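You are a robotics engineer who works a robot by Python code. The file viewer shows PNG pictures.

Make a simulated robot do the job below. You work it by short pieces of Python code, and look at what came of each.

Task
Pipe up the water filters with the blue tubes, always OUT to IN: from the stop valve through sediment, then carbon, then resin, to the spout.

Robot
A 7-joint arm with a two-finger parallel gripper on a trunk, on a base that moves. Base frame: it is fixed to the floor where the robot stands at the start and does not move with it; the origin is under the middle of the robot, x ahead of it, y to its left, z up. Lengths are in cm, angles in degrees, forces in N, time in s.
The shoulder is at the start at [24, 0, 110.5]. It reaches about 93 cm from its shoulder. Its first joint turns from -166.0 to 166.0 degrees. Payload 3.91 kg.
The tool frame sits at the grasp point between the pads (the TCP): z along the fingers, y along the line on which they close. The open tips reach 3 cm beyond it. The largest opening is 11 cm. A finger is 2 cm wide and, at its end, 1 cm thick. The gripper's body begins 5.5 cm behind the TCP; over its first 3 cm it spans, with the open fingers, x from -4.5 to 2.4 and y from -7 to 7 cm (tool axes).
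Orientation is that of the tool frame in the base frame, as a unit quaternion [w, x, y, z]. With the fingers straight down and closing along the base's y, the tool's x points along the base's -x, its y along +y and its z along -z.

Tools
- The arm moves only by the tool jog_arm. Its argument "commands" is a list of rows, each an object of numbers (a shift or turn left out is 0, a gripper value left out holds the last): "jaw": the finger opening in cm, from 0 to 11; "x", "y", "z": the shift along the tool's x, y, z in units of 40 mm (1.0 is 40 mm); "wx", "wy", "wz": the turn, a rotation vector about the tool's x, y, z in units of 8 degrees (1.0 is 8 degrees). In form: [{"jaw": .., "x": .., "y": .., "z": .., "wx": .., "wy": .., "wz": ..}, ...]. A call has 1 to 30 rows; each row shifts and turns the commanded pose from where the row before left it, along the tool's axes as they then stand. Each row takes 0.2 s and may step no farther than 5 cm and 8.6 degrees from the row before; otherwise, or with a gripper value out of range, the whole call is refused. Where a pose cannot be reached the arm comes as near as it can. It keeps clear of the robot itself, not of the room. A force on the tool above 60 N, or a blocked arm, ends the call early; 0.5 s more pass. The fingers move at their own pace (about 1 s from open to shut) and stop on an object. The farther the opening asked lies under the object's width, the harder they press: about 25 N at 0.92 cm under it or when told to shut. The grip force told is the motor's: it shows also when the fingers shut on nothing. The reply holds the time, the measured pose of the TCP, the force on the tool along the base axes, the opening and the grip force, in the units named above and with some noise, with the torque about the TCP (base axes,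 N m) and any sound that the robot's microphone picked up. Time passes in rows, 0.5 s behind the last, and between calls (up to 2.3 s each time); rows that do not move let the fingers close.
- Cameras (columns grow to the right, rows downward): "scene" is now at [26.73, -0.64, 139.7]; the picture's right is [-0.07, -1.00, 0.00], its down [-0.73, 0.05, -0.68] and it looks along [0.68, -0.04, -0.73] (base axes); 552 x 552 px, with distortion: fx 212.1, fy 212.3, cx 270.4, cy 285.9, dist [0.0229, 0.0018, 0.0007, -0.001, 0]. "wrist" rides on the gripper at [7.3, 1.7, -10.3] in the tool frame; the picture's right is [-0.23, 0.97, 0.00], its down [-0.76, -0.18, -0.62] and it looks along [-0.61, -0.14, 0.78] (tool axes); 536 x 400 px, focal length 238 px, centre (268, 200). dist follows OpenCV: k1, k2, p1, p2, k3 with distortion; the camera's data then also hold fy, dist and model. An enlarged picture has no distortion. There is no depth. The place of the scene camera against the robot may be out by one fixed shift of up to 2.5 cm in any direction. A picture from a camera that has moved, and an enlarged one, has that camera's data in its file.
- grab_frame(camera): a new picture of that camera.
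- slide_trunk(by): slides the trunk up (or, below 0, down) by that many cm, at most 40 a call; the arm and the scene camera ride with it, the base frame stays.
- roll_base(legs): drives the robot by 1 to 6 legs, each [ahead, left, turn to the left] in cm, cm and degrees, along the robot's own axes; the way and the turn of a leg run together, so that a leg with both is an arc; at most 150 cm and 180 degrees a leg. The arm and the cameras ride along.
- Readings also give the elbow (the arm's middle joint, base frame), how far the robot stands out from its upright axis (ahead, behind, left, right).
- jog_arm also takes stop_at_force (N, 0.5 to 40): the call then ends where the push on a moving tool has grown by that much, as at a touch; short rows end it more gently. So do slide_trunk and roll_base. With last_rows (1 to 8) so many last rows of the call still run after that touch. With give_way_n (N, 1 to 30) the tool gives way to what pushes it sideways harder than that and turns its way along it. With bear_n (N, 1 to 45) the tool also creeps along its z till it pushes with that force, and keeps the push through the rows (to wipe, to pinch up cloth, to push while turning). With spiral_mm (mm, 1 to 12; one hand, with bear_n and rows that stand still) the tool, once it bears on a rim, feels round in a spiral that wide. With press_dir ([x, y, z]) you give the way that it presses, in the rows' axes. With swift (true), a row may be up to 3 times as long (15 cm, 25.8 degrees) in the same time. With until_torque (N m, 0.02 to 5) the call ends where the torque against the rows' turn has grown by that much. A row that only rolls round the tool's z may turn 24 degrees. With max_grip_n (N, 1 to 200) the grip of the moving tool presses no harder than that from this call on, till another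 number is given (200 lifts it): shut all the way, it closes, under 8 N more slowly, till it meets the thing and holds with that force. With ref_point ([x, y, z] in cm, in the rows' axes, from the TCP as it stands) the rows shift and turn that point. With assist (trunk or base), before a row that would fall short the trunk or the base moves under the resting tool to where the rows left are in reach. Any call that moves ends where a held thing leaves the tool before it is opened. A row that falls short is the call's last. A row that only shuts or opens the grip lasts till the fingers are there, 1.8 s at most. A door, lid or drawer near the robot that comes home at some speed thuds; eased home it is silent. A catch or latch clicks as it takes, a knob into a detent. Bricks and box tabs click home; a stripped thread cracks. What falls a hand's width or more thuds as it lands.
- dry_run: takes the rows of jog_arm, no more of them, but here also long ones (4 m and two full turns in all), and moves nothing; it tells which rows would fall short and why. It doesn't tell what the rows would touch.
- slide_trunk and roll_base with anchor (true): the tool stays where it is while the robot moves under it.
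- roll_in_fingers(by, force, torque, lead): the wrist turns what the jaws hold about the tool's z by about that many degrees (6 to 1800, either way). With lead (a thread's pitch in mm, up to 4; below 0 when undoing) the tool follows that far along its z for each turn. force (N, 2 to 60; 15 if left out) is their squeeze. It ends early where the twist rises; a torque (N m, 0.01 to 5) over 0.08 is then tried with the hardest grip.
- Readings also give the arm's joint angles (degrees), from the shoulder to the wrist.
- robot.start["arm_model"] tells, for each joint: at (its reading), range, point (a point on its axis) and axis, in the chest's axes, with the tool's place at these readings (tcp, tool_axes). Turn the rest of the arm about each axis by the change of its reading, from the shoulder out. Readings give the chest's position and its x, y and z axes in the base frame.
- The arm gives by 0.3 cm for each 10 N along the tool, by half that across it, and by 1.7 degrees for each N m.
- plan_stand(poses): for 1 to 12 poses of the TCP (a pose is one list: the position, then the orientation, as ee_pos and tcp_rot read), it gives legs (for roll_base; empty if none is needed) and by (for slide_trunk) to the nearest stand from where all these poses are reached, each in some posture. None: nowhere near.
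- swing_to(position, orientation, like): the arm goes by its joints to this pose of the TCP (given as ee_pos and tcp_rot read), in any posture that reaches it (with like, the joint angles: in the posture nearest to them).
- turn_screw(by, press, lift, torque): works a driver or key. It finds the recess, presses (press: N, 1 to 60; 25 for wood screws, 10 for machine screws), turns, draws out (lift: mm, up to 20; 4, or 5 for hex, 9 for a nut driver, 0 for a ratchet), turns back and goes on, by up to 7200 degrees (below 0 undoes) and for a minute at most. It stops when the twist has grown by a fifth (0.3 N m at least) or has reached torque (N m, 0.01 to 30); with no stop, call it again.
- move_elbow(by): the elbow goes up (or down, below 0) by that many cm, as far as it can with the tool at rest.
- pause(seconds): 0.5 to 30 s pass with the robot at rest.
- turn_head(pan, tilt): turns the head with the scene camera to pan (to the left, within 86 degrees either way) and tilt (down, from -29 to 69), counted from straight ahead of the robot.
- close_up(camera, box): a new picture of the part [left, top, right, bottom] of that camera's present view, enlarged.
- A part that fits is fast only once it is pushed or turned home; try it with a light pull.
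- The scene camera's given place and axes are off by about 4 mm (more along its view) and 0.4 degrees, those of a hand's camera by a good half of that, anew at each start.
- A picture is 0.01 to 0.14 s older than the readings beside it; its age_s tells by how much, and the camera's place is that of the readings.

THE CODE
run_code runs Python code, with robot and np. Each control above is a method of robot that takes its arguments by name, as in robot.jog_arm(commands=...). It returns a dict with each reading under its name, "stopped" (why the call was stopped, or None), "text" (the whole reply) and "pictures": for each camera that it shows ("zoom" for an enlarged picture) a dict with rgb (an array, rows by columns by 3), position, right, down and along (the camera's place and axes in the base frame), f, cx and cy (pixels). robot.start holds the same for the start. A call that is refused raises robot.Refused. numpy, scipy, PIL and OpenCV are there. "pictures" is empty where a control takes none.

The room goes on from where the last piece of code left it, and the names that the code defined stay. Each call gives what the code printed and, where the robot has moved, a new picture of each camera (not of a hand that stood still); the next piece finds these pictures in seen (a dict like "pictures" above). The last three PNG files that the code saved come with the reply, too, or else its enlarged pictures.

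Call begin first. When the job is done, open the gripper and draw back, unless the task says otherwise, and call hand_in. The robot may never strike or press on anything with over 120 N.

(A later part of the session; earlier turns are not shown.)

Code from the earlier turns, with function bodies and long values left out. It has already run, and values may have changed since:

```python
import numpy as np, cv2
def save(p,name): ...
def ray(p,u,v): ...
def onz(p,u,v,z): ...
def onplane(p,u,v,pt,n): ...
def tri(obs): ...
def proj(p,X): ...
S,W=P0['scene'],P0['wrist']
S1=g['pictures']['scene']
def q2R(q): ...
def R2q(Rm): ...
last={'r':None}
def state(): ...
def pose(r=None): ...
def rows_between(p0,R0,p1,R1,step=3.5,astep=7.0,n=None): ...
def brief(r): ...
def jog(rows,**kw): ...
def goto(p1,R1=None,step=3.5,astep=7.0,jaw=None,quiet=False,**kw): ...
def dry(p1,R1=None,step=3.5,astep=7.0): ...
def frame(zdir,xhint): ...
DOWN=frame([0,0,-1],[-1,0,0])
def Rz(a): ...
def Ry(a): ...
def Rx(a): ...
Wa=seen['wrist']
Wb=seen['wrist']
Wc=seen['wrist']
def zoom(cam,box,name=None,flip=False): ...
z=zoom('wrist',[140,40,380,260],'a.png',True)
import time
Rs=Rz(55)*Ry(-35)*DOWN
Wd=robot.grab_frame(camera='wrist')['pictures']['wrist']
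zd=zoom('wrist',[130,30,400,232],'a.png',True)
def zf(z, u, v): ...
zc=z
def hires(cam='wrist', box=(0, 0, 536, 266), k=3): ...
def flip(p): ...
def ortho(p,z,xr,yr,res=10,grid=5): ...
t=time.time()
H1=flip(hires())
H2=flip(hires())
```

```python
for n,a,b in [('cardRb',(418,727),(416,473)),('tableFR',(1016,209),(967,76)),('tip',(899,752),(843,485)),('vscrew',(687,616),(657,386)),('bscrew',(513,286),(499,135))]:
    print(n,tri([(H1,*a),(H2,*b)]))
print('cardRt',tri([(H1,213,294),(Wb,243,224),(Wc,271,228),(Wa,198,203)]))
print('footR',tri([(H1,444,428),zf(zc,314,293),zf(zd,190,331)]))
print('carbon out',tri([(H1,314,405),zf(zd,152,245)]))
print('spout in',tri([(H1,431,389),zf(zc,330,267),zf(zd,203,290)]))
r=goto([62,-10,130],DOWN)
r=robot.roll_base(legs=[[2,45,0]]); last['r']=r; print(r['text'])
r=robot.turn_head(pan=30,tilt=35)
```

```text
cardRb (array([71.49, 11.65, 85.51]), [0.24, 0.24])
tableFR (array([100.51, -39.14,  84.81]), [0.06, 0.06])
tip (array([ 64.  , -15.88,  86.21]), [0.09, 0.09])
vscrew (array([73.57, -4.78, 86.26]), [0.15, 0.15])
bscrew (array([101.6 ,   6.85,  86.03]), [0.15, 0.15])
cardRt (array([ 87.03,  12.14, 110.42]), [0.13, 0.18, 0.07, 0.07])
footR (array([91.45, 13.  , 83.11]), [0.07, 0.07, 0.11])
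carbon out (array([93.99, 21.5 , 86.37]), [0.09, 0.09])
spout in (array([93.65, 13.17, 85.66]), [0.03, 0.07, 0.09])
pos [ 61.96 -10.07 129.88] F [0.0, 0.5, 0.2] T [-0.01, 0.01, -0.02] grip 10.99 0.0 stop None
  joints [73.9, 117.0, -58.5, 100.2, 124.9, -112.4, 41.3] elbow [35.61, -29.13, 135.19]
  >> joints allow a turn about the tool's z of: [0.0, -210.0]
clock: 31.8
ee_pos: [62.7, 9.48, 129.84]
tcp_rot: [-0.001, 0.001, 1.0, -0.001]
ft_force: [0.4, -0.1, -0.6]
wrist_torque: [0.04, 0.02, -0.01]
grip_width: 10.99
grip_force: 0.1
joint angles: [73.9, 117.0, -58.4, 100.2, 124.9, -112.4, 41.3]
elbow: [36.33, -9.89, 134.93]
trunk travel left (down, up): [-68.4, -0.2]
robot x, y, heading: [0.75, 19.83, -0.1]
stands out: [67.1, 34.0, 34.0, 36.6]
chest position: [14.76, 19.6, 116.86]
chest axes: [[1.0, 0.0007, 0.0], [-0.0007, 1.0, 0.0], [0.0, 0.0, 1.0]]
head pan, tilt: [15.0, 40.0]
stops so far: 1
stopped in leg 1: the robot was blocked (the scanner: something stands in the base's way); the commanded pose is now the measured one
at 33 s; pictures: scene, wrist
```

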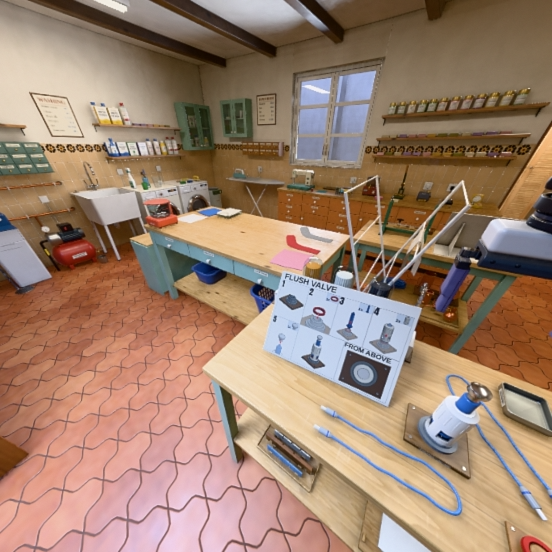

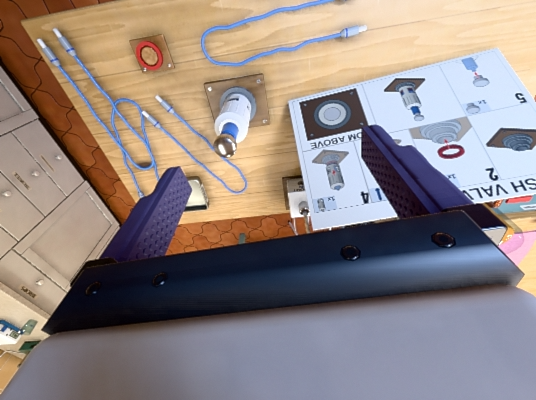

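```python
r=robot.turn_head(pan=86,tilt=50); SL=robot.grab_frame(camera='scene')['pictures']['scene']; save(SL,'l1.png')
r=robot.turn_head(pan=-86,tilt=50); SR=robot.grab_frame(camera='scene')['pictures']['scene']; save(SR,'l2.png')
r=robot.turn_head(pan=60,tilt=40)
```

```text
at 40 s; pictures: scene, wrist, l1.png, l2.png
```

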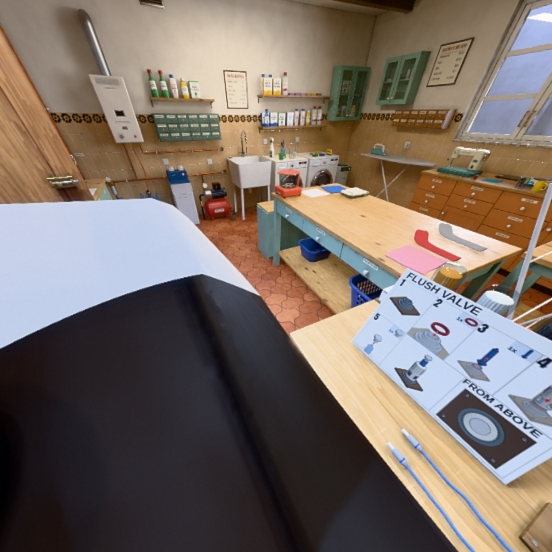

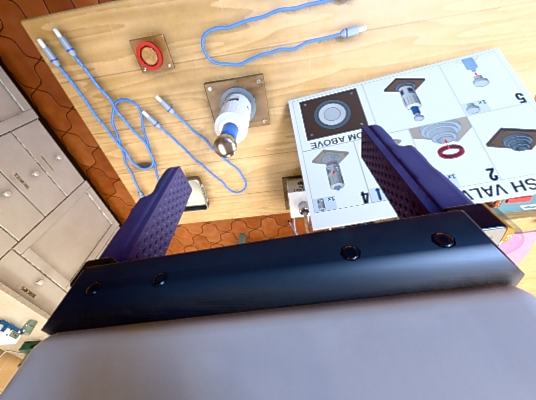

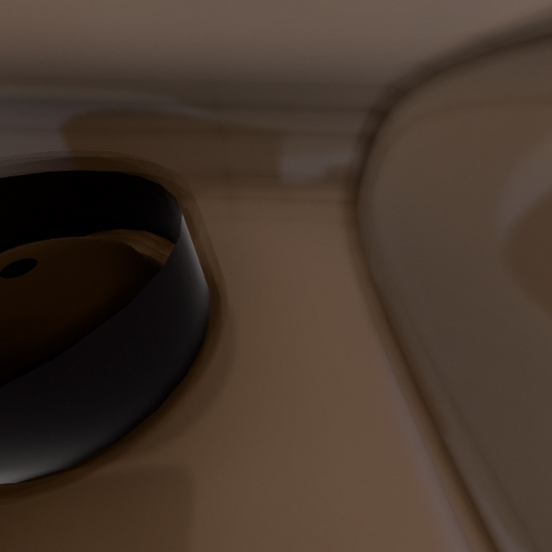

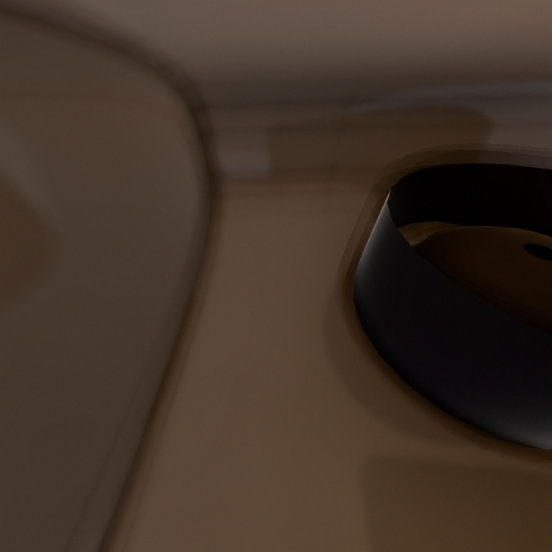

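```python
r=robot.turn_head(pan=42,tilt=40); SL=robot.grab_frame(camera='scene')['pictures']['scene']; save(SL,'l1.png')
r=state()
dry([66,55,130],DOWN)
r=goto([66,55,130],DOWN)
H3=flip(hires(k=2)); save(H3,'h3.png')
```

```text
every row is in reach
pos [ 66.3   55.1  130.25] F [0.7, -0.6, 0.2] T [0.0, -0.01, 0.02] grip 10.99 0.0 stop None
  joints [-1.7, 122.0, -79.8, 65.8, 116.9, -111.0, 75.7] elbow [54.78, 23.92, 136.67]
  >> joints allow a turn about the tool's z of: [90.0, -250.0]
  >> stops so far: 1
at 45 s; pictures: scene, wrist, l1.png, h3.png
```

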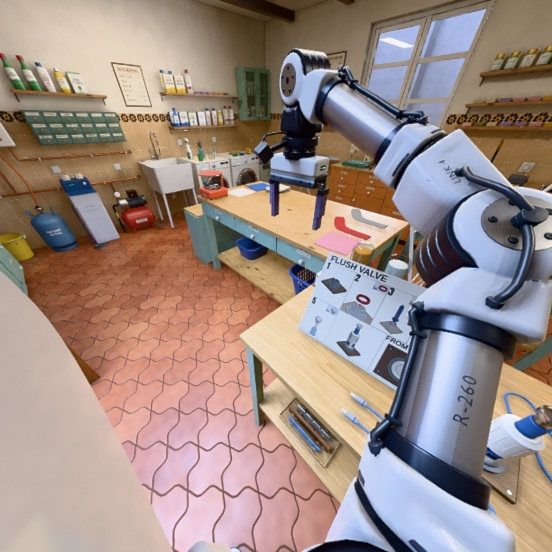

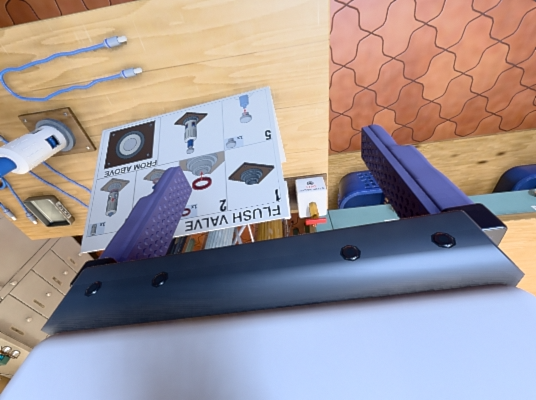

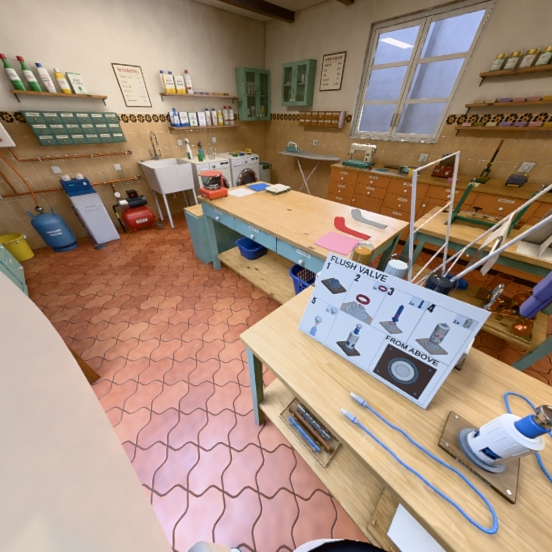

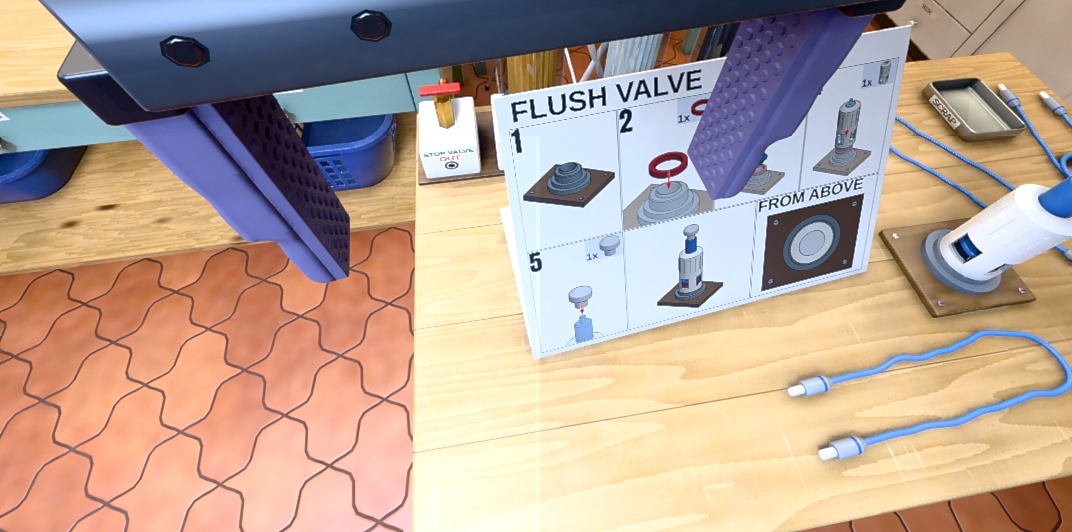

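```python
print('door edge',onz(SL,100,378,0), onz(SL,65,345,0))
print('card L top',tri([(H3,492,95),(Wa,465,151)]),'L bot',tri([(H3,535,359),(Wa,398,21)]))
print('card R top',tri([(H3,913,25),(H1,213,294)]),'R bot',tri([(H3,865,271),(H1,418,727),(H2,416,473)]))
print('foot L',onz(H3,500,209,85.3),'foot R',onz(H1,444,428,85.3))
print('table FR',tri([(H1,1016,209),(H2,967,76),(H3,1002,52)]))
print('table left edge',onz(H3,413,520,85),onz(H3,416,190,85))
print('big table corners',onz(SL,408,225,85),onz(SL,197,197,85),onz(SL,305,255,85),onz(SL,330,190,85))
print('near-left corner',onz(SL,240,334,85))
o1=ortho(SL,85,(30,260),(-40,260),3,20); save(o1,'o.png')
o2=ortho(SL,0,(-30,260),(-40,260),3,20); save(o2,'o2.png')
```

```text
door edge [  1.29 165.82   0.  ] [ -7.66 216.78   0.  ]
card L top (array([ 86.21,  54.09, 110.91]), [0.02, 0.02]) L bot (array([71.28, 53.89, 84.85]), [0.13, 0.13])
card R top (array([ 86.69,  12.07, 110.55]), [0.24, 0.24]) R bot (array([71.75, 12.16, 84.35]), [0.12, 0.25, 0.33])
foot L [89.78 54.15 85.3 ] foot R [90.32 12.06 85.3 ]
table FR (array([102.24, -40.31,  82.54]), [0.19, 0.4, 0.24])
table left edge [60.59 67.68 85.  ] [95.41 64.65 85.  ]
big table corners [192.38  49.9   85.  ] [129.15 209.14  85.  ] [113.45  80.04  85.  ] [228.74 131.05  85.  ]
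near-left corner [53.58 66.53 85.  ]
at 45 s; pictures: o.png, o2.png
```

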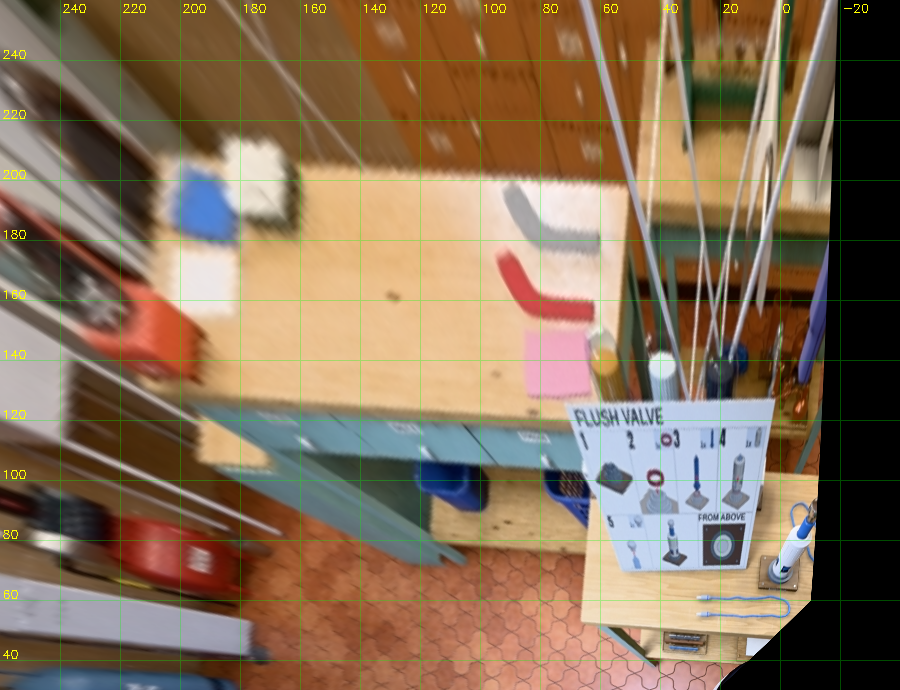

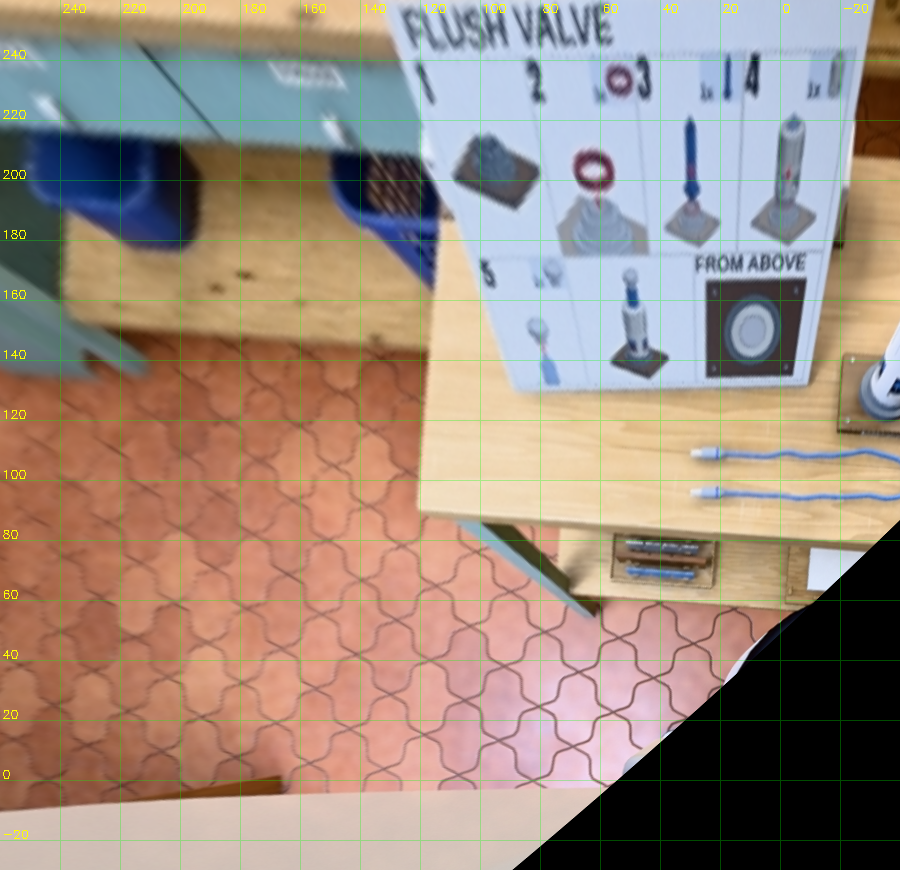

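```python
Rb=Rz(170)*DOWN
dry([55,70,128],Rz(85)*DOWN)
r=goto([55,70,128],Rz(85)*DOWN)
save(flip(robot.grab_frame(camera='wrist')['pictures']['wrist']),'a.png')
dry([50,70,128],Rb)
r=goto([50,70,128],Rb)
H4=flip(hires(k=2)); save(H4,'h4.png')
```

```text
every row is in reach
pos [ 54.79  69.92 128.1 ] F [-0.2, 0.0, -0.6] T [0.01, 0.01, 0.0] grip 10.99 0.1 stop None
  joints [-27.1, 115.8, -77.5, 57.5, 106.2, -113.1, 5.6] elbow [52.0, 37.29, 133.44]
  >> joints allow a turn about the tool's z of: [170.0, -170.0]
  >> stops so far: 1
every row is in reach
pos [ 49.89  70.06 127.83] F [-0.8, -0.3, 0.0] T [0.02, -0.03, 0.01] grip 10.99 0.1 stop None
  joints [-28.1, 112.9, -71.3, 64.5, 104.7, -115.8, -70.0] elbow [52.04, 37.83, 132.03]
  >> joints allow a turn about the tool's z of: [240.0, -100.0]
  >> stops so far: 1
at 51 s; pictures: scene, wrist, a.png, h4.png
```

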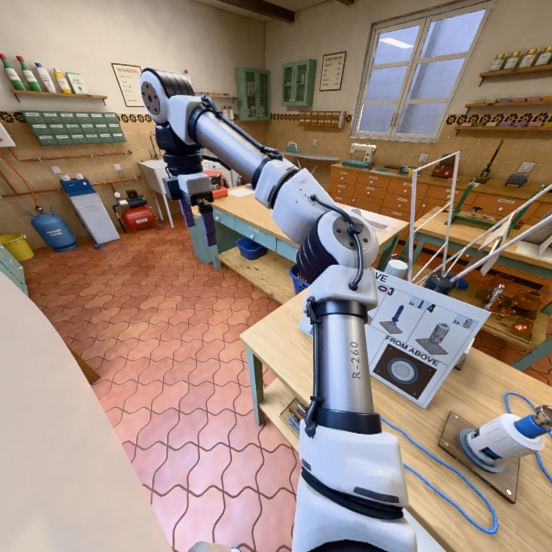

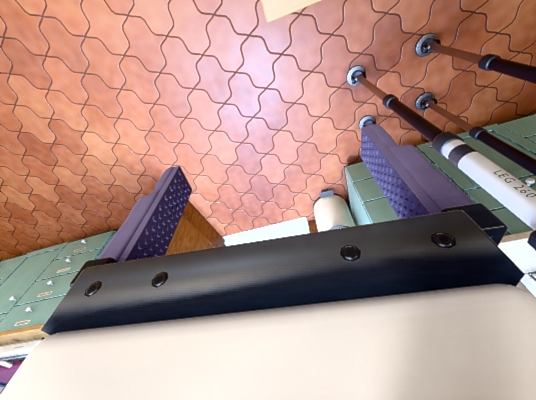

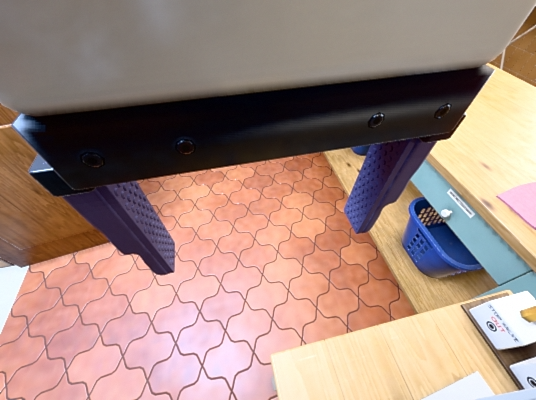

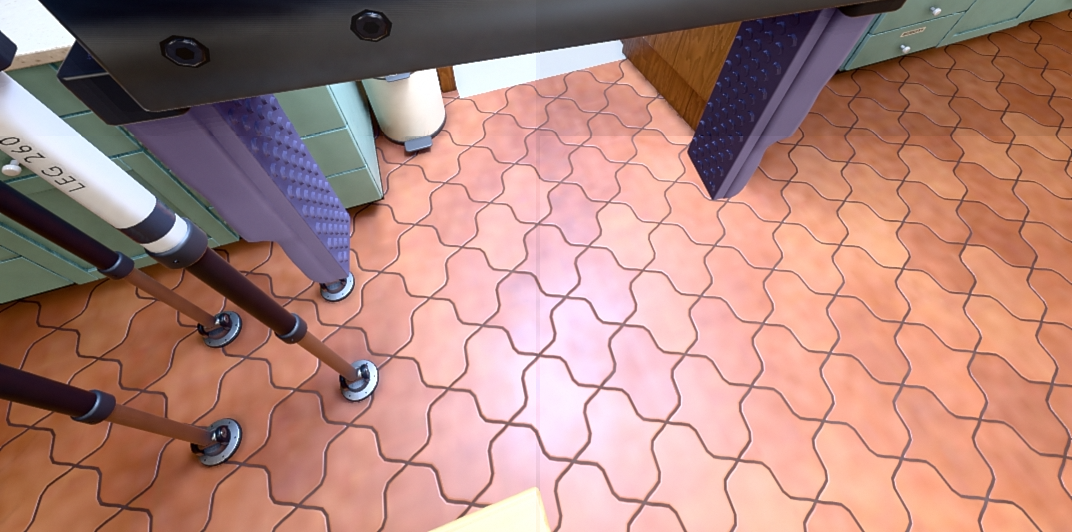

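```python
for n,uv in dict(cab=(383,198),cab2=(0,303),cab3=(240,243),f1=(359,381),f2=(220,441),f3=(222,329),f4=(337,285),bin=(418,145),door=(697,132),door0=(627,60),cabL=(840,72)).items(): print(n,onz(H4,*uv,0))
save(ortho(H4,0,(-100,70),(-60,200),4,10),'o.png')
```

```text
cab [-39.16  51.94   0.  ]
cab2 [-47.97 -57.67   0.  ]
cab3 [-40.63   7.16   0.  ]
f1 [13.68 34.62  0.  ]
f2 [13.68  0.84  0.  ]
f3 [-14.71   1.62   0.  ]
f4 [-14.85  33.2    0.  ]
bin [-56.39  68.34   0.  ]
door [-21.31 165.34   0.  ]
door0 [-65.67 161.11   0.  ]
cabL [-24.55 238.25   0.  ]
at 51 s; pictures: o.png
```

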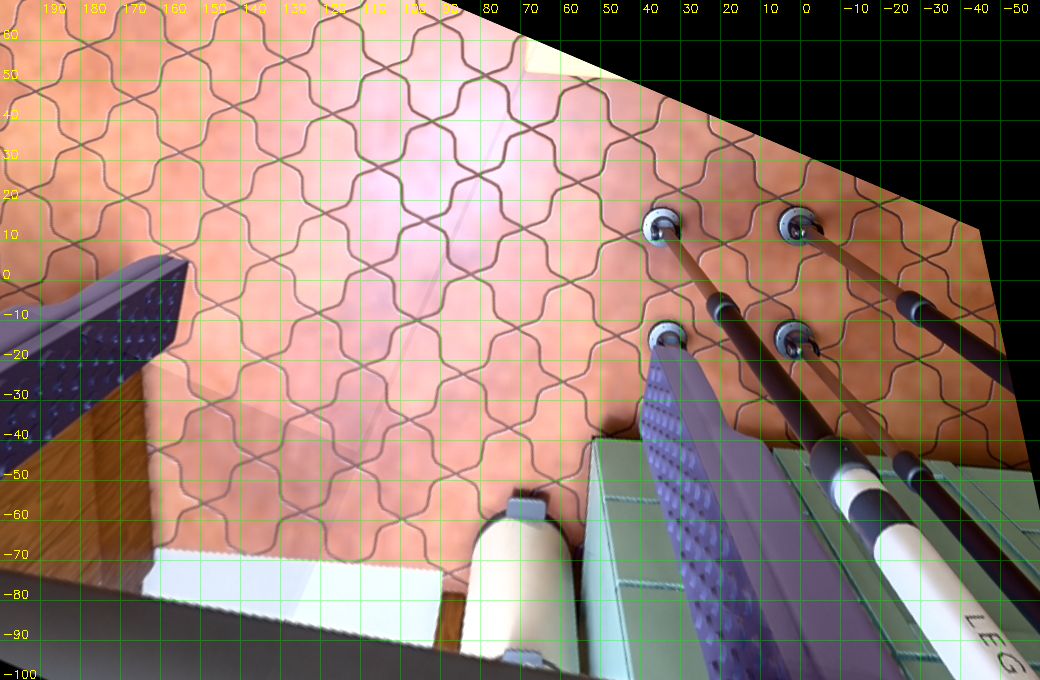

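```python
print('wingA near',tri([(S1,237,144),(SL,414,171),(S,117,96)]))
print('wingA far',tri([(S1,277,133),(SL,458,152),(S,175,84)]))
r=goto([55,70,128],Rz(85)*DOWN,quiet=True)
r=goto([66,55,130],DOWN,quiet=True)
r=robot.roll_base(legs=[[8,6,0]]); last['r']=r; print(r['text'])
r=goto([72,72,124],Rz(-60)*Ry(-20)*DOWN)
H5=flip(hires(k=2)); save(H5,'h5.png')
```

```text
wingA near (array([134.34,  47.52, 127.89]), [0.53, 0.56, 0.67])
wingA far (array([197.99,  43.04, 127.07]), [0.79, 0.1, 0.8])
clock: 59.1
ee_pos: [74.23, 60.95, 130.16]
tcp_rot: [0.001, 0.001, 1.0, 0.0]
ft_force: [0.4, -0.1, -0.6]
wrist_torque: [0.03, -0.03, 0.03]
grip_width: 10.99
grip_force: 0.1
joint angles: [-1.0, 122.3, -80.2, 66.9, 117.4, -110.0, 75.8]
elbow: [62.8, 29.36, 136.69]
trunk travel left (down, up): [-68.4, -0.2]
robot x, y, heading: [8.96, 25.77, -0.1]
stands out: [69.8, 34.0, 42.4, 34.0]
chest position: [22.9, 25.54, 117.0]
chest axes: [[1.0, -0.0011, 0.0004], [0.0011, 1.0, 0.0003], [-0.0004, -0.0003, 1.0]]
head pan, tilt: [42.0, 40.0]
stops so far: 1
pos [ 72.04  71.95 124.07] F [-0.5, -0.3, 0.2] T [0.02, 0.02, 0.0] grip 10.99 0.1 stop None
  joints [-30.7, 120.7, -103.8, 48.0, 107.0, -115.4, 133.2] elbow [58.04, 44.66, 134.45]
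  >> joints allow a turn about the tool's z of: [40.0, -300.0]
  >> stops so far: 1
at 61 s; pictures: scene, wrist, h5.png
```

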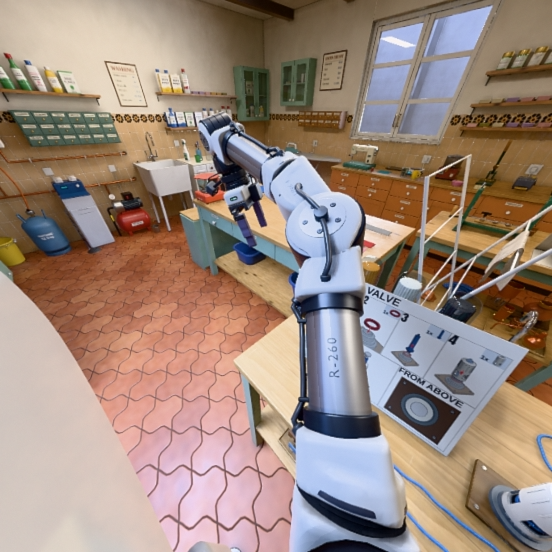

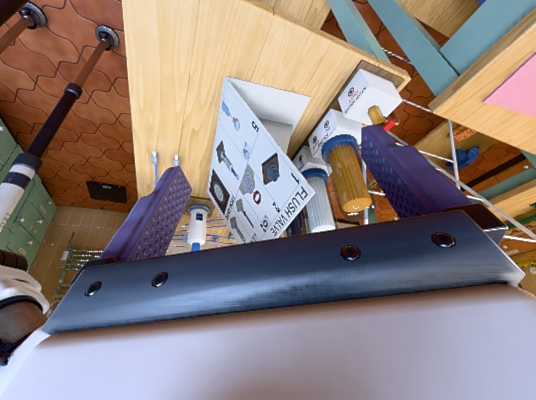

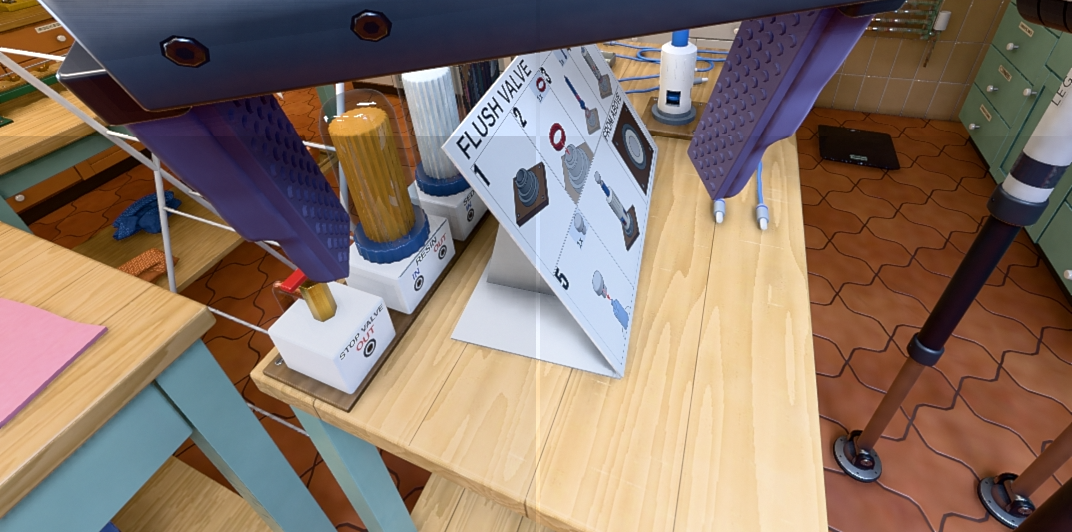

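```python
print('valve port',tri([(H3,451,166),(H5,370,348)]))
cLT=tri([(H3,492,95),(H5,442,146),(Wa,465,151)]); print('cLT',cLT)
cLB=tri([(H3,535,359),(H5,623,378),(Wa,398,21)]); print('cLB',cLB)
print('footL',tri([(H3,500,209),(H5,452,338)]))
print('cRB',tri([(H3,865,271),(H1,418,727),(H2,416,473),(H5,659,150)]))
print('board corner',tri([(H3,419,182),(H5,349,409)]))
print('plug tip',tri([(H3,789,391),(H5,719,221)]),tri([(H3,821,454),(H5,764,228)]))
for x in (100,101,102): print('resin top',onplane(H5,358,97,[x,0,0],[1,0,0]),'collar',onplane(H5,392,235,[x,0,0],[1,0,0]))
print('big corner',onz(H5,208,307,85))
```

```text
valve port (array([96.68, 59.44, 87.35]), [0.1, 0.1])
cLT (array([ 86.39,  54.19, 110.66]), [0.13, 0.09, 0.08])
cLB (array([71.36, 54.  , 84.38]), [0.2, 0.08, 0.15])
footL (array([90.59, 54.07, 83.82]), [0.01, 0.01])
cRB (array([71.74, 12.21, 84.19]), [0.11, 0.25, 0.37, 0.21])
board corner (array([96.91, 64.22, 84.44]), [0.06, 0.06])
plug tip (array([62.09, 28.57, 84.37]), [0.03, 0.03]) (array([56.42, 28.5 , 84.24]), [0.01, 0.01])
resin top [100.    46.74 109.93] collar [100.    48.1   91.95]
resin top [101.    45.64 109.27] collar [101.    47.04  90.72]
resin top [102.    44.53 108.6 ] collar [102.    45.98  89.49]
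big corner [121.66  58.59  85.  ]
at 61 s; pictures: none, as the robot has not moved
```

```python
CARD0=dict(LT=cLT[0],LB=cLB[0],RB=np.array([71.74,12.21,84.19]),RT=np.array([86.8,12.1,110.5]))
up=np.array([np.sin(np.radians(29.6)),0,np.cos(np.radians(29.6))])
Rcard=frame(-up,[0,-1,0]); top=np.array([86.55,33.1,110.6])
r=robot.turn_head(pan=10,tilt=40)
r=goto([72,55,128],DOWN,quiet=True,jaw=5)
r=goto([76,33,126],Rz(85)*DOWN)
dry(top+up*8,Rcard)
```

```text
pos [ 76.15  32.84 126.28] F [-0.9, -0.4, 0.3] T [0.0, -0.06, 0.0] grip 5.02 0.0 stop None
  joints [43.9, 111.4, -62.6, 97.0, 116.4, -112.4, -21.7] elbow [58.67, 4.97, 131.46]
  >> joints allow a turn about the tool's z of: [200.0, -150.0]
  >> stops so far: 1
would fall short: row 5 (row 5: joint 2, 6 at its end (1 is at the shoulder); short by 0.6 cm and 1.0 degrees; no clear posture reaches the last pose from here; it does with the base 10.0 cm ahead and 0.0 to the left; it does with the tool turned by [0.0, -15.0, 0.0] degrees about the base axes; with assist the robot looks for a place from which the rows are in reach)
at 68 s; pictures: scene, wrist
```

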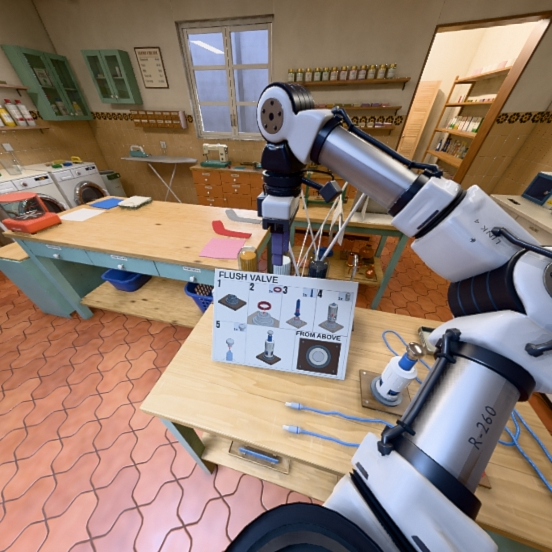

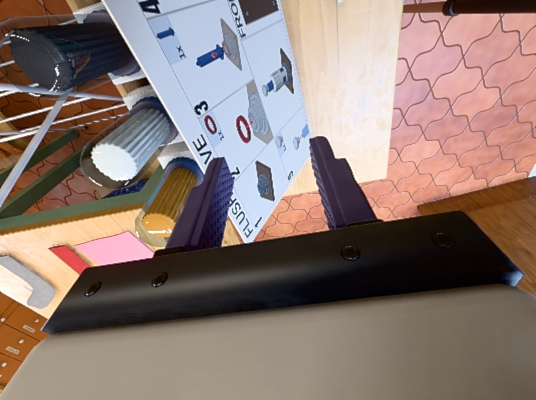

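```python
r=robot.roll_base(legs=[[4,0,0]]); last['r']=r; brief(r); print(r['robot x, y, heading'])
for d in (8,5,0):
    dry(top+up*d,Rcard)
dry(top+np.array([0,0,4]),Rcard)
dry(top+np.array([-8,0,4]),Rcard)
```

```text
pos [ 80.33  32.84 126.13] F [0.0, 0.6, -1.2] T [-0.01, 0.02, 0.0] grip 5.02 0.1 stop None
  joints [43.9, 111.4, -62.6, 96.9, 116.4, -112.4, -21.5] elbow [62.64, 5.16, 131.76]
  >> stops so far: 1
[12.45, 25.52, 0.0]
every row is in reach
every row is in reach
every row is in reach
every row is in reach
every row is in reach
at 69 s; pictures: scene, wrist
```

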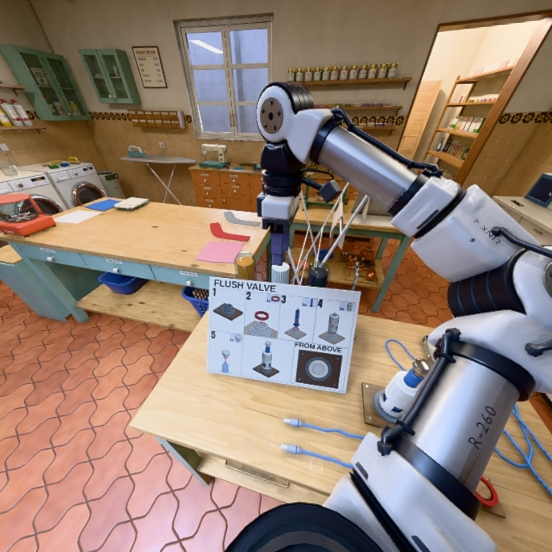

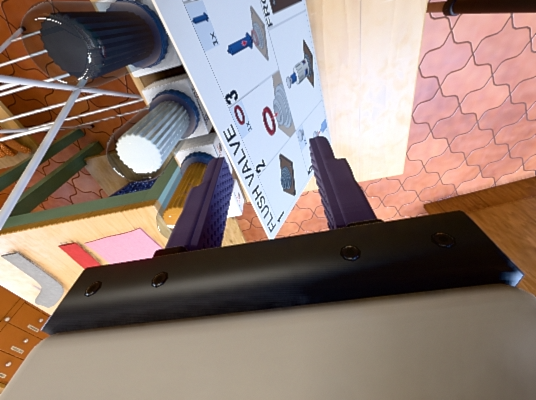

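```python
We=seen['wrist']
r=goto(top+up*7,Rcard,step=2.5,astep=5)
r=goto(top+up*7,Rcard)
w=robot.grab_frame(camera='wrist')['pictures']['wrist']
im=np.ascontiguousarray(w['rgb']).astype(np.uint8).copy()
def mark(p,pts,name,k=2,lines=()):
    im=cv2.resize(np.asarray(p['rgb']).astype(np.uint8),None,fx=k,fy=k,interpolation=cv2.INTER_CUBIC)
    for X in pts:
        u,v=(proj(p,X)+0.5)*k-0.5; cv2.drawMarker(im,(int(round(u)),int(round(v))),(255,0,0),cv2.MARKER_CROSS,9,1)
    for a,b in lines:
        ps=np.array([(proj(p,np.asarray(a)+(np.asarray(b)-np.asarray(a))*t)+0.5)*k-0.5 for t in np.linspace(0,1,12)])
        cv2.polylines(im,[np.round(ps).astype(np.int32)],False,(0,255,0),1)
    save(im,name)
mark(w,[top,CARD0['LT'],CARD0['LB']],'a.png',lines=[(top+[0,-8,0],CARD0['LT'])])
```

```text
pos [ 89.78  33.16 117.05] F [0.0, 0.2, 0.7] T [0.01, -0.03, 0.01] grip 5.02 0.0 stop None
  joints [22.8, 116.7, -105.7, 59.3, 138.0, -115.8, -52.8] elbow [68.06, 16.16, 132.31]
  >> joints allow a turn about the tool's z of: [230.0, -120.0]
  >> stops so far: 1
pos [ 90.15  33.07 116.61] F [0.8, 0.4, -0.3] T [0.01, 0.0, -0.03] grip 5.02 0.1 stop None
  joints [22.7, 116.9, -106.6, 59.5, 138.2, -114.7, -53.3] elbow [67.89, 16.27, 132.09]
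  >> joints allow a turn about the tool's z of: [230.0, -120.0]
  >> stops so far: 1
at 72 s; pictures: scene, wrist, a.png
```

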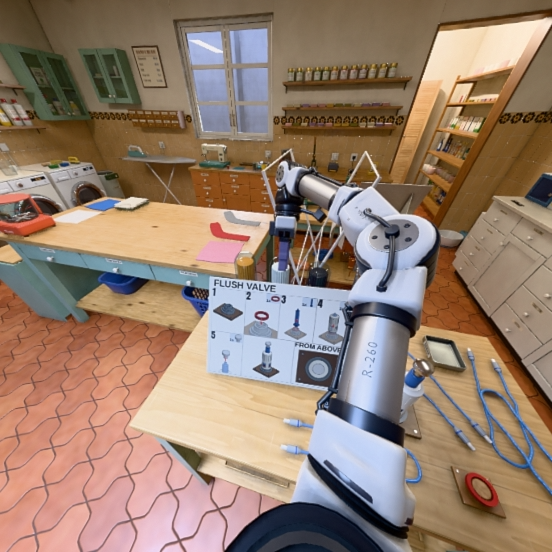

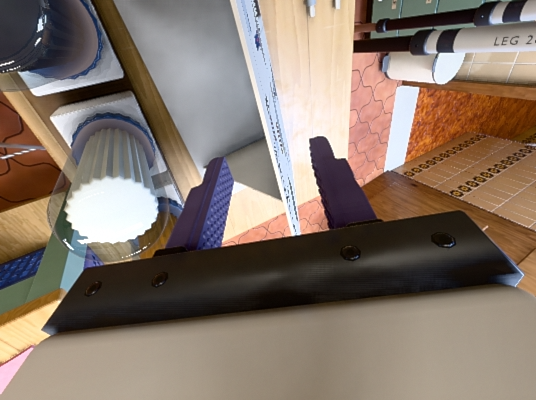

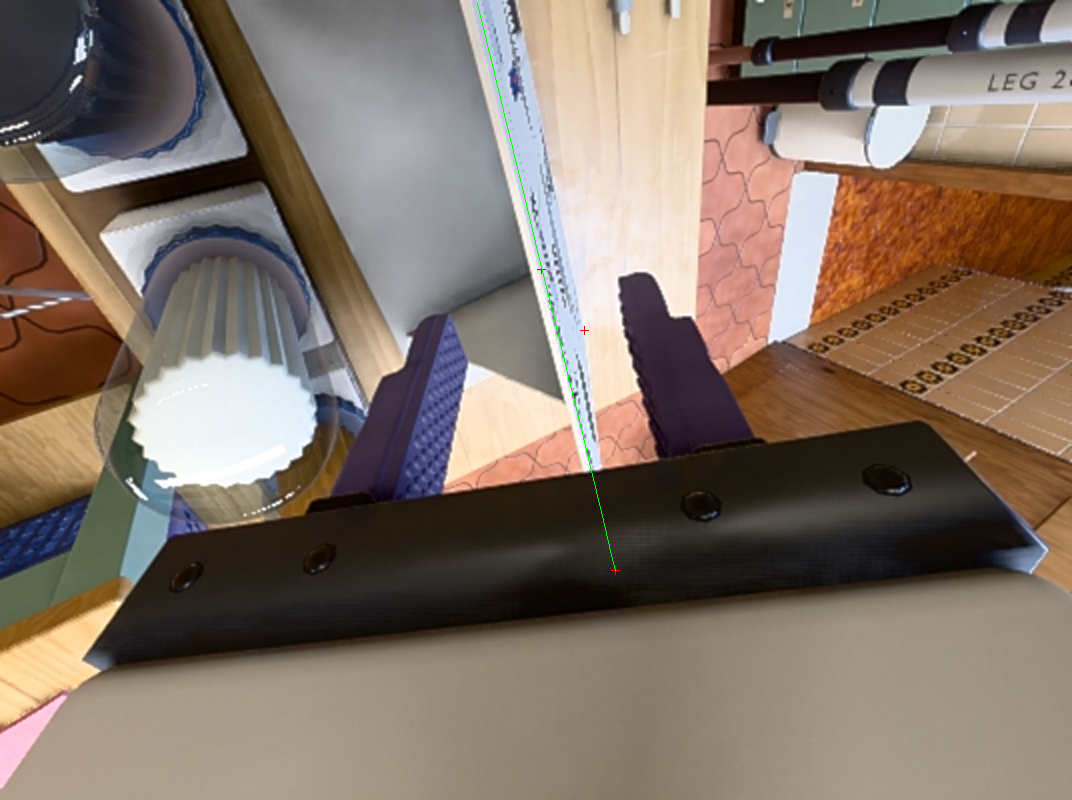

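```python
topc=top+np.array([0.17,0,-0.1])
r=goto(topc+up*0.0,Rcard,step=1.0,stop_at_force=5)
save(robot.grab_frame(camera='wrist')['pictures']['wrist'],'a.png')
```

```text
pos [ 86.62  33.1  110.53] F [0.8, 0.6, 0.1] T [-0.03, -0.03, -0.03] grip 5.02 0.1 stop None
  joints [30.0, 113.1, -102.9, 74.9, 135.8, -106.6, -47.2] elbow [67.47, 12.01, 130.22]
  >> joints allow a turn about the tool's z of: [220.0, -130.0]
  >> stops so far: 1
at 75 s; pictures: scene, wrist, a.png
```

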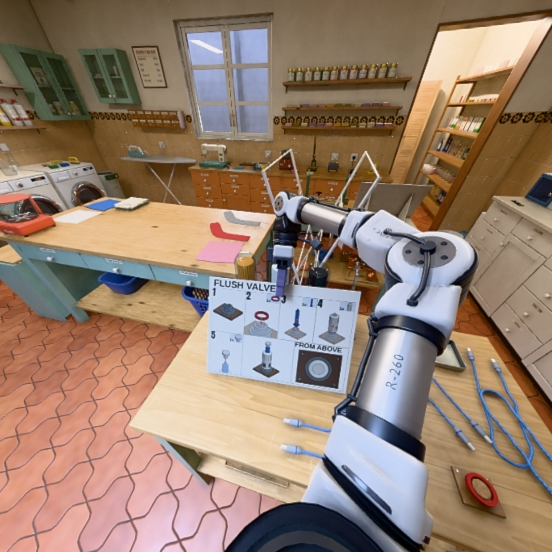

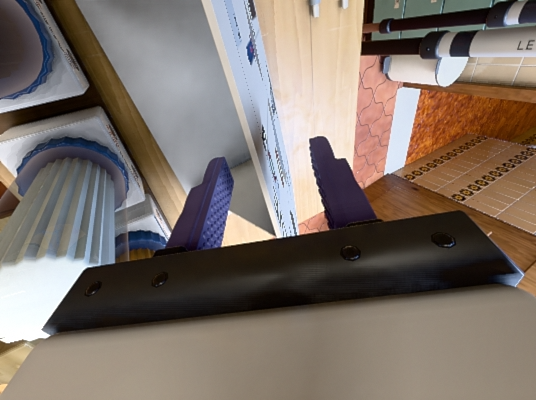

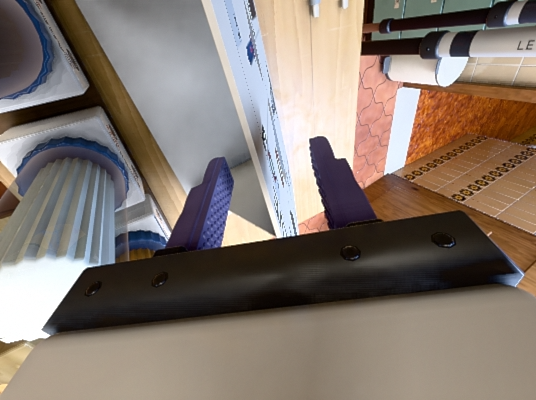

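```python
r=jog([dict(jaw=2.0)]); r=jog([dict(jaw=0.0),dict(),dict(),dict()]); brief(r)
GRIP0=pose(); print(GRIP0[0],R2q(GRIP0[1]))
p,Rr=pose()
r=goto(p+[0,0,1.5],Rr,step=0.25,stop_at_force=12)
r=robot.pause(seconds=1); last['r']=r; brief(r)
```

```text
pos [ 86.63  33.08 110.48] F [-0.8, -1.2, -0.4] T [0.07, 0.05, 0.08] grip 0.27 25.1 stop None
  joints [30.0, 113.0, -102.9, 75.0, 135.8, -106.6, -47.3] elbow [67.47, 12.01, 130.22]
  >> mean force: [0.22, -0.36, -0.12]
  >> joints allow a turn about the tool's z of: [220.0, -130.0]
  >> stops so far: 1
[ 86.63  33.08 110.48] [np.float64(0.1780091677082115), np.float64(0.6860353317293996), np.float64(-0.6810350742095059), np.float64(-0.18400947673208382)]
pos [ 86.75  33.26 111.92] F [0.3, 0.4, -3.1] T [0.0, -0.16, 0.0] grip 0.27 24.8 stop None
  joints [29.7, 113.7, -102.0, 73.7, 136.2, -108.5, -47.0] elbow [67.52, 12.18, 130.63]
  >> joints allow a turn about the tool's z of: [220.0, -130.0]
  >> stops so far: 1
pos [ 86.75  33.25 111.92] F [-0.1, 0.0, -2.6] T [0.04, -0.16, -0.01] grip 0.27 25.0 stop None
  joints [29.7, 113.7, -102.0, 73.7, 136.2, -108.5, -47.0] elbow [67.52, 12.18, 130.63]
  >> mean force: [0.1, -0.04, -2.62]
  >> stops so far: 1
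at 80 s; pictures: scene, wrist
```

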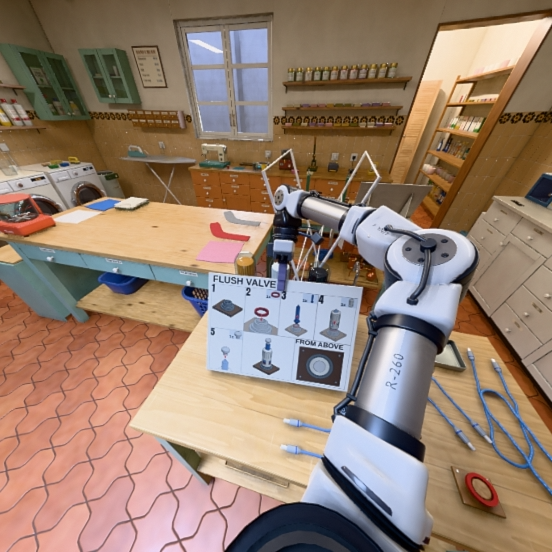

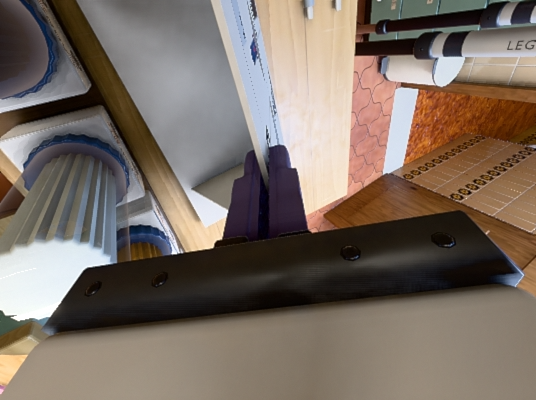

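```python
p,Rr=pose()
r=goto([84,33.2,115],GRIP0[1],step=1.0,stop_at_force=8)
dry([80,33.2,116.5],GRIP0[1])
r=goto([80,33.2,116.5],GRIP0[1],step=1.0,stop_at_force=8)
print(r['tcp_rot'])
```

```text
pos [ 83.92  33.03 115.24] F [0.7, 0.0, -2.8] T [-0.03, -0.16, 0.04] grip 0.27 24.6 stop None
  joints [34.1, 115.0, -95.5, 79.6, 137.5, -109.9, -42.3] elbow [66.02, 10.11, 131.74]
  >> joints allow a turn about the tool's z of: [220.0, -130.0]
  >> stops so far: 1
every row is in reach
pos [ 80.04  33.17 116.38] F [-0.8, -0.2, -2.4] T [0.02, -0.17, -0.01] grip 0.27 25.6 stop None
  joints [38.8, 114.8, -89.6, 88.2, 138.7, -109.7, -36.5] elbow [64.37, 7.77, 132.01]
  >> joints allow a turn about the tool's z of: [210.0, -140.0]
  >> stops so far: 1
[0.179, 0.687, -0.679, -0.185]
at 84 s; pictures: scene, wrist
```

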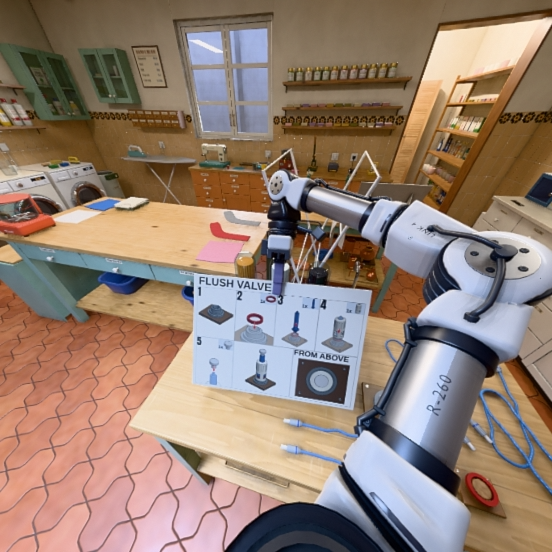

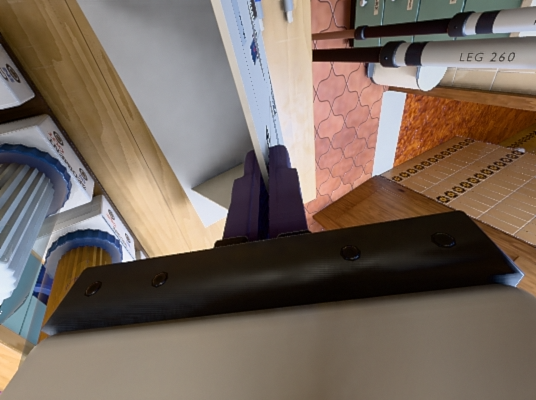

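```python
r=robot.roll_base(legs=[[0,45,0],[2,40,0]]); last['r']=r; brief(r); print(r['robot x, y, heading'])
r=robot.turn_head(pan=15,tilt=30)
```

```text
pos [ 82.08 118.85 116.43] F [-0.3, -0.7, -3.1] T [0.0, -0.18, 0.0] grip 0.27 25.2 stop None
  joints [38.9, 114.9, -89.4, 88.4, 138.6, -109.5, -36.4] elbow [66.67, 93.28, 132.06]
  >> stops so far: 1
[14.69, 111.04, 0.3]
at 93 s; pictures: scene, wrist
```

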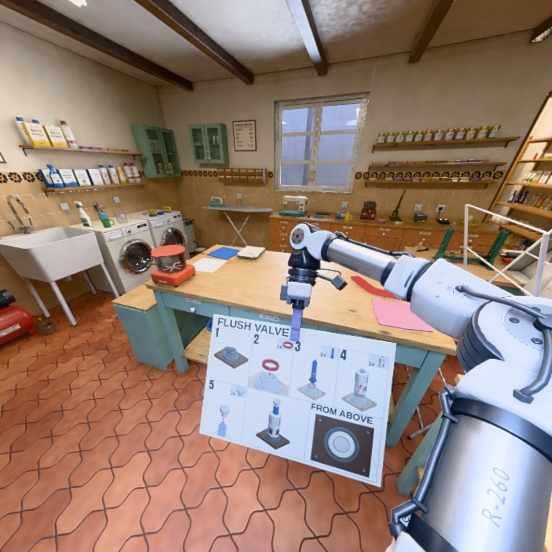

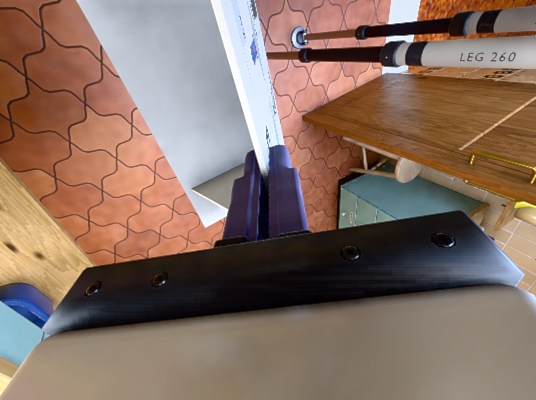

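```python
S3=seen['scene']
print(tri([(S3,372,300),(SL,332,231)]),tri([(S3,378,322),(SL,313,243)]),tri([(S3,145,284),(SL,197,197)]), tri([(S3,352,277),(SL,337,218)]))
print('pink near-right',tri([(S3,433,331),(H5,107,327)]),'corner',tri([(S3,456,350),(H5,208,307)]))
save(ortho(S3,85,(100,220),(40,220),5,10),'o.png')
```

```text
(array([152.43,  85.23,  83.51]), [0.2, 0.2]) (array([130.96,  85.74,  83.93]), [0.69, 0.69]) (array([138.02, 224.04,  80.29]), [0.56, 0.56]) (array([176.94,  94.42,  83.3 ]), [0.61, 0.61])
pink near-right (array([129.32,  64.7 ,  86.3 ]), [0.34, 0.34]) corner (array([123.34,  57.74,  83.12]), [0.33, 0.33])
at 93 s; pictures: o.png
```

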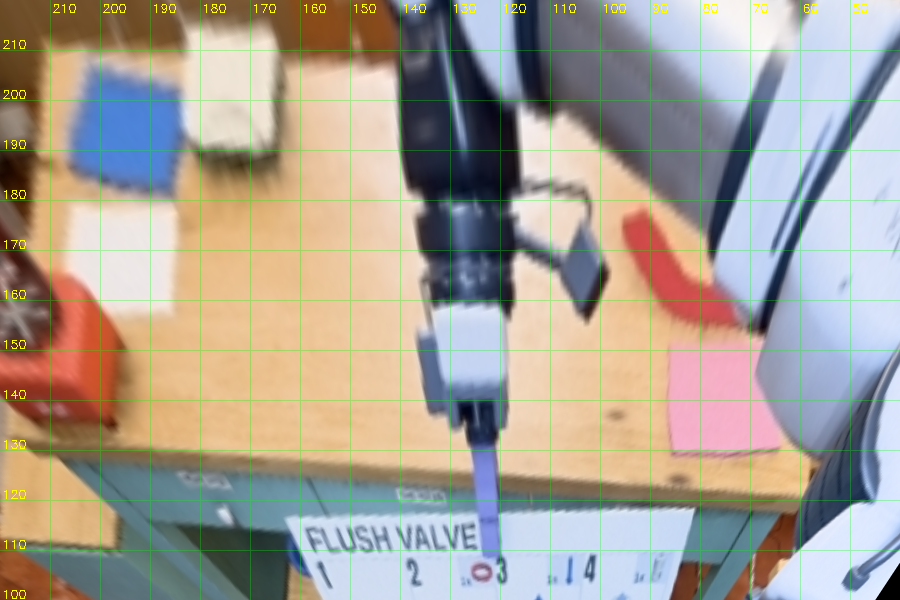

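```python
r=robot.roll_base(legs=[[30,8,0]]); last['r']=r; brief(r); print(r['robot x, y, heading'])
save(robot.grab_frame(camera='wrist')['pictures']['wrist'],'a.png')
save(robot.grab_frame(camera='scene')['pictures']['scene'],'b.png')
```

```text
pos [112.09 126.93 116.43] F [0.7, 0.5, -3.3] T [-0.01, -0.13, 0.0] grip 0.27 24.6 stop None
  joints [38.9, 114.9, -89.4, 88.4, 138.6, -109.5, -36.4] elbow [96.51, 101.43, 132.08]
  >> stops so far: 1
[45.2, 119.15, -0.2]
at 95 s; pictures: scene, wrist, a.png, b.png
```

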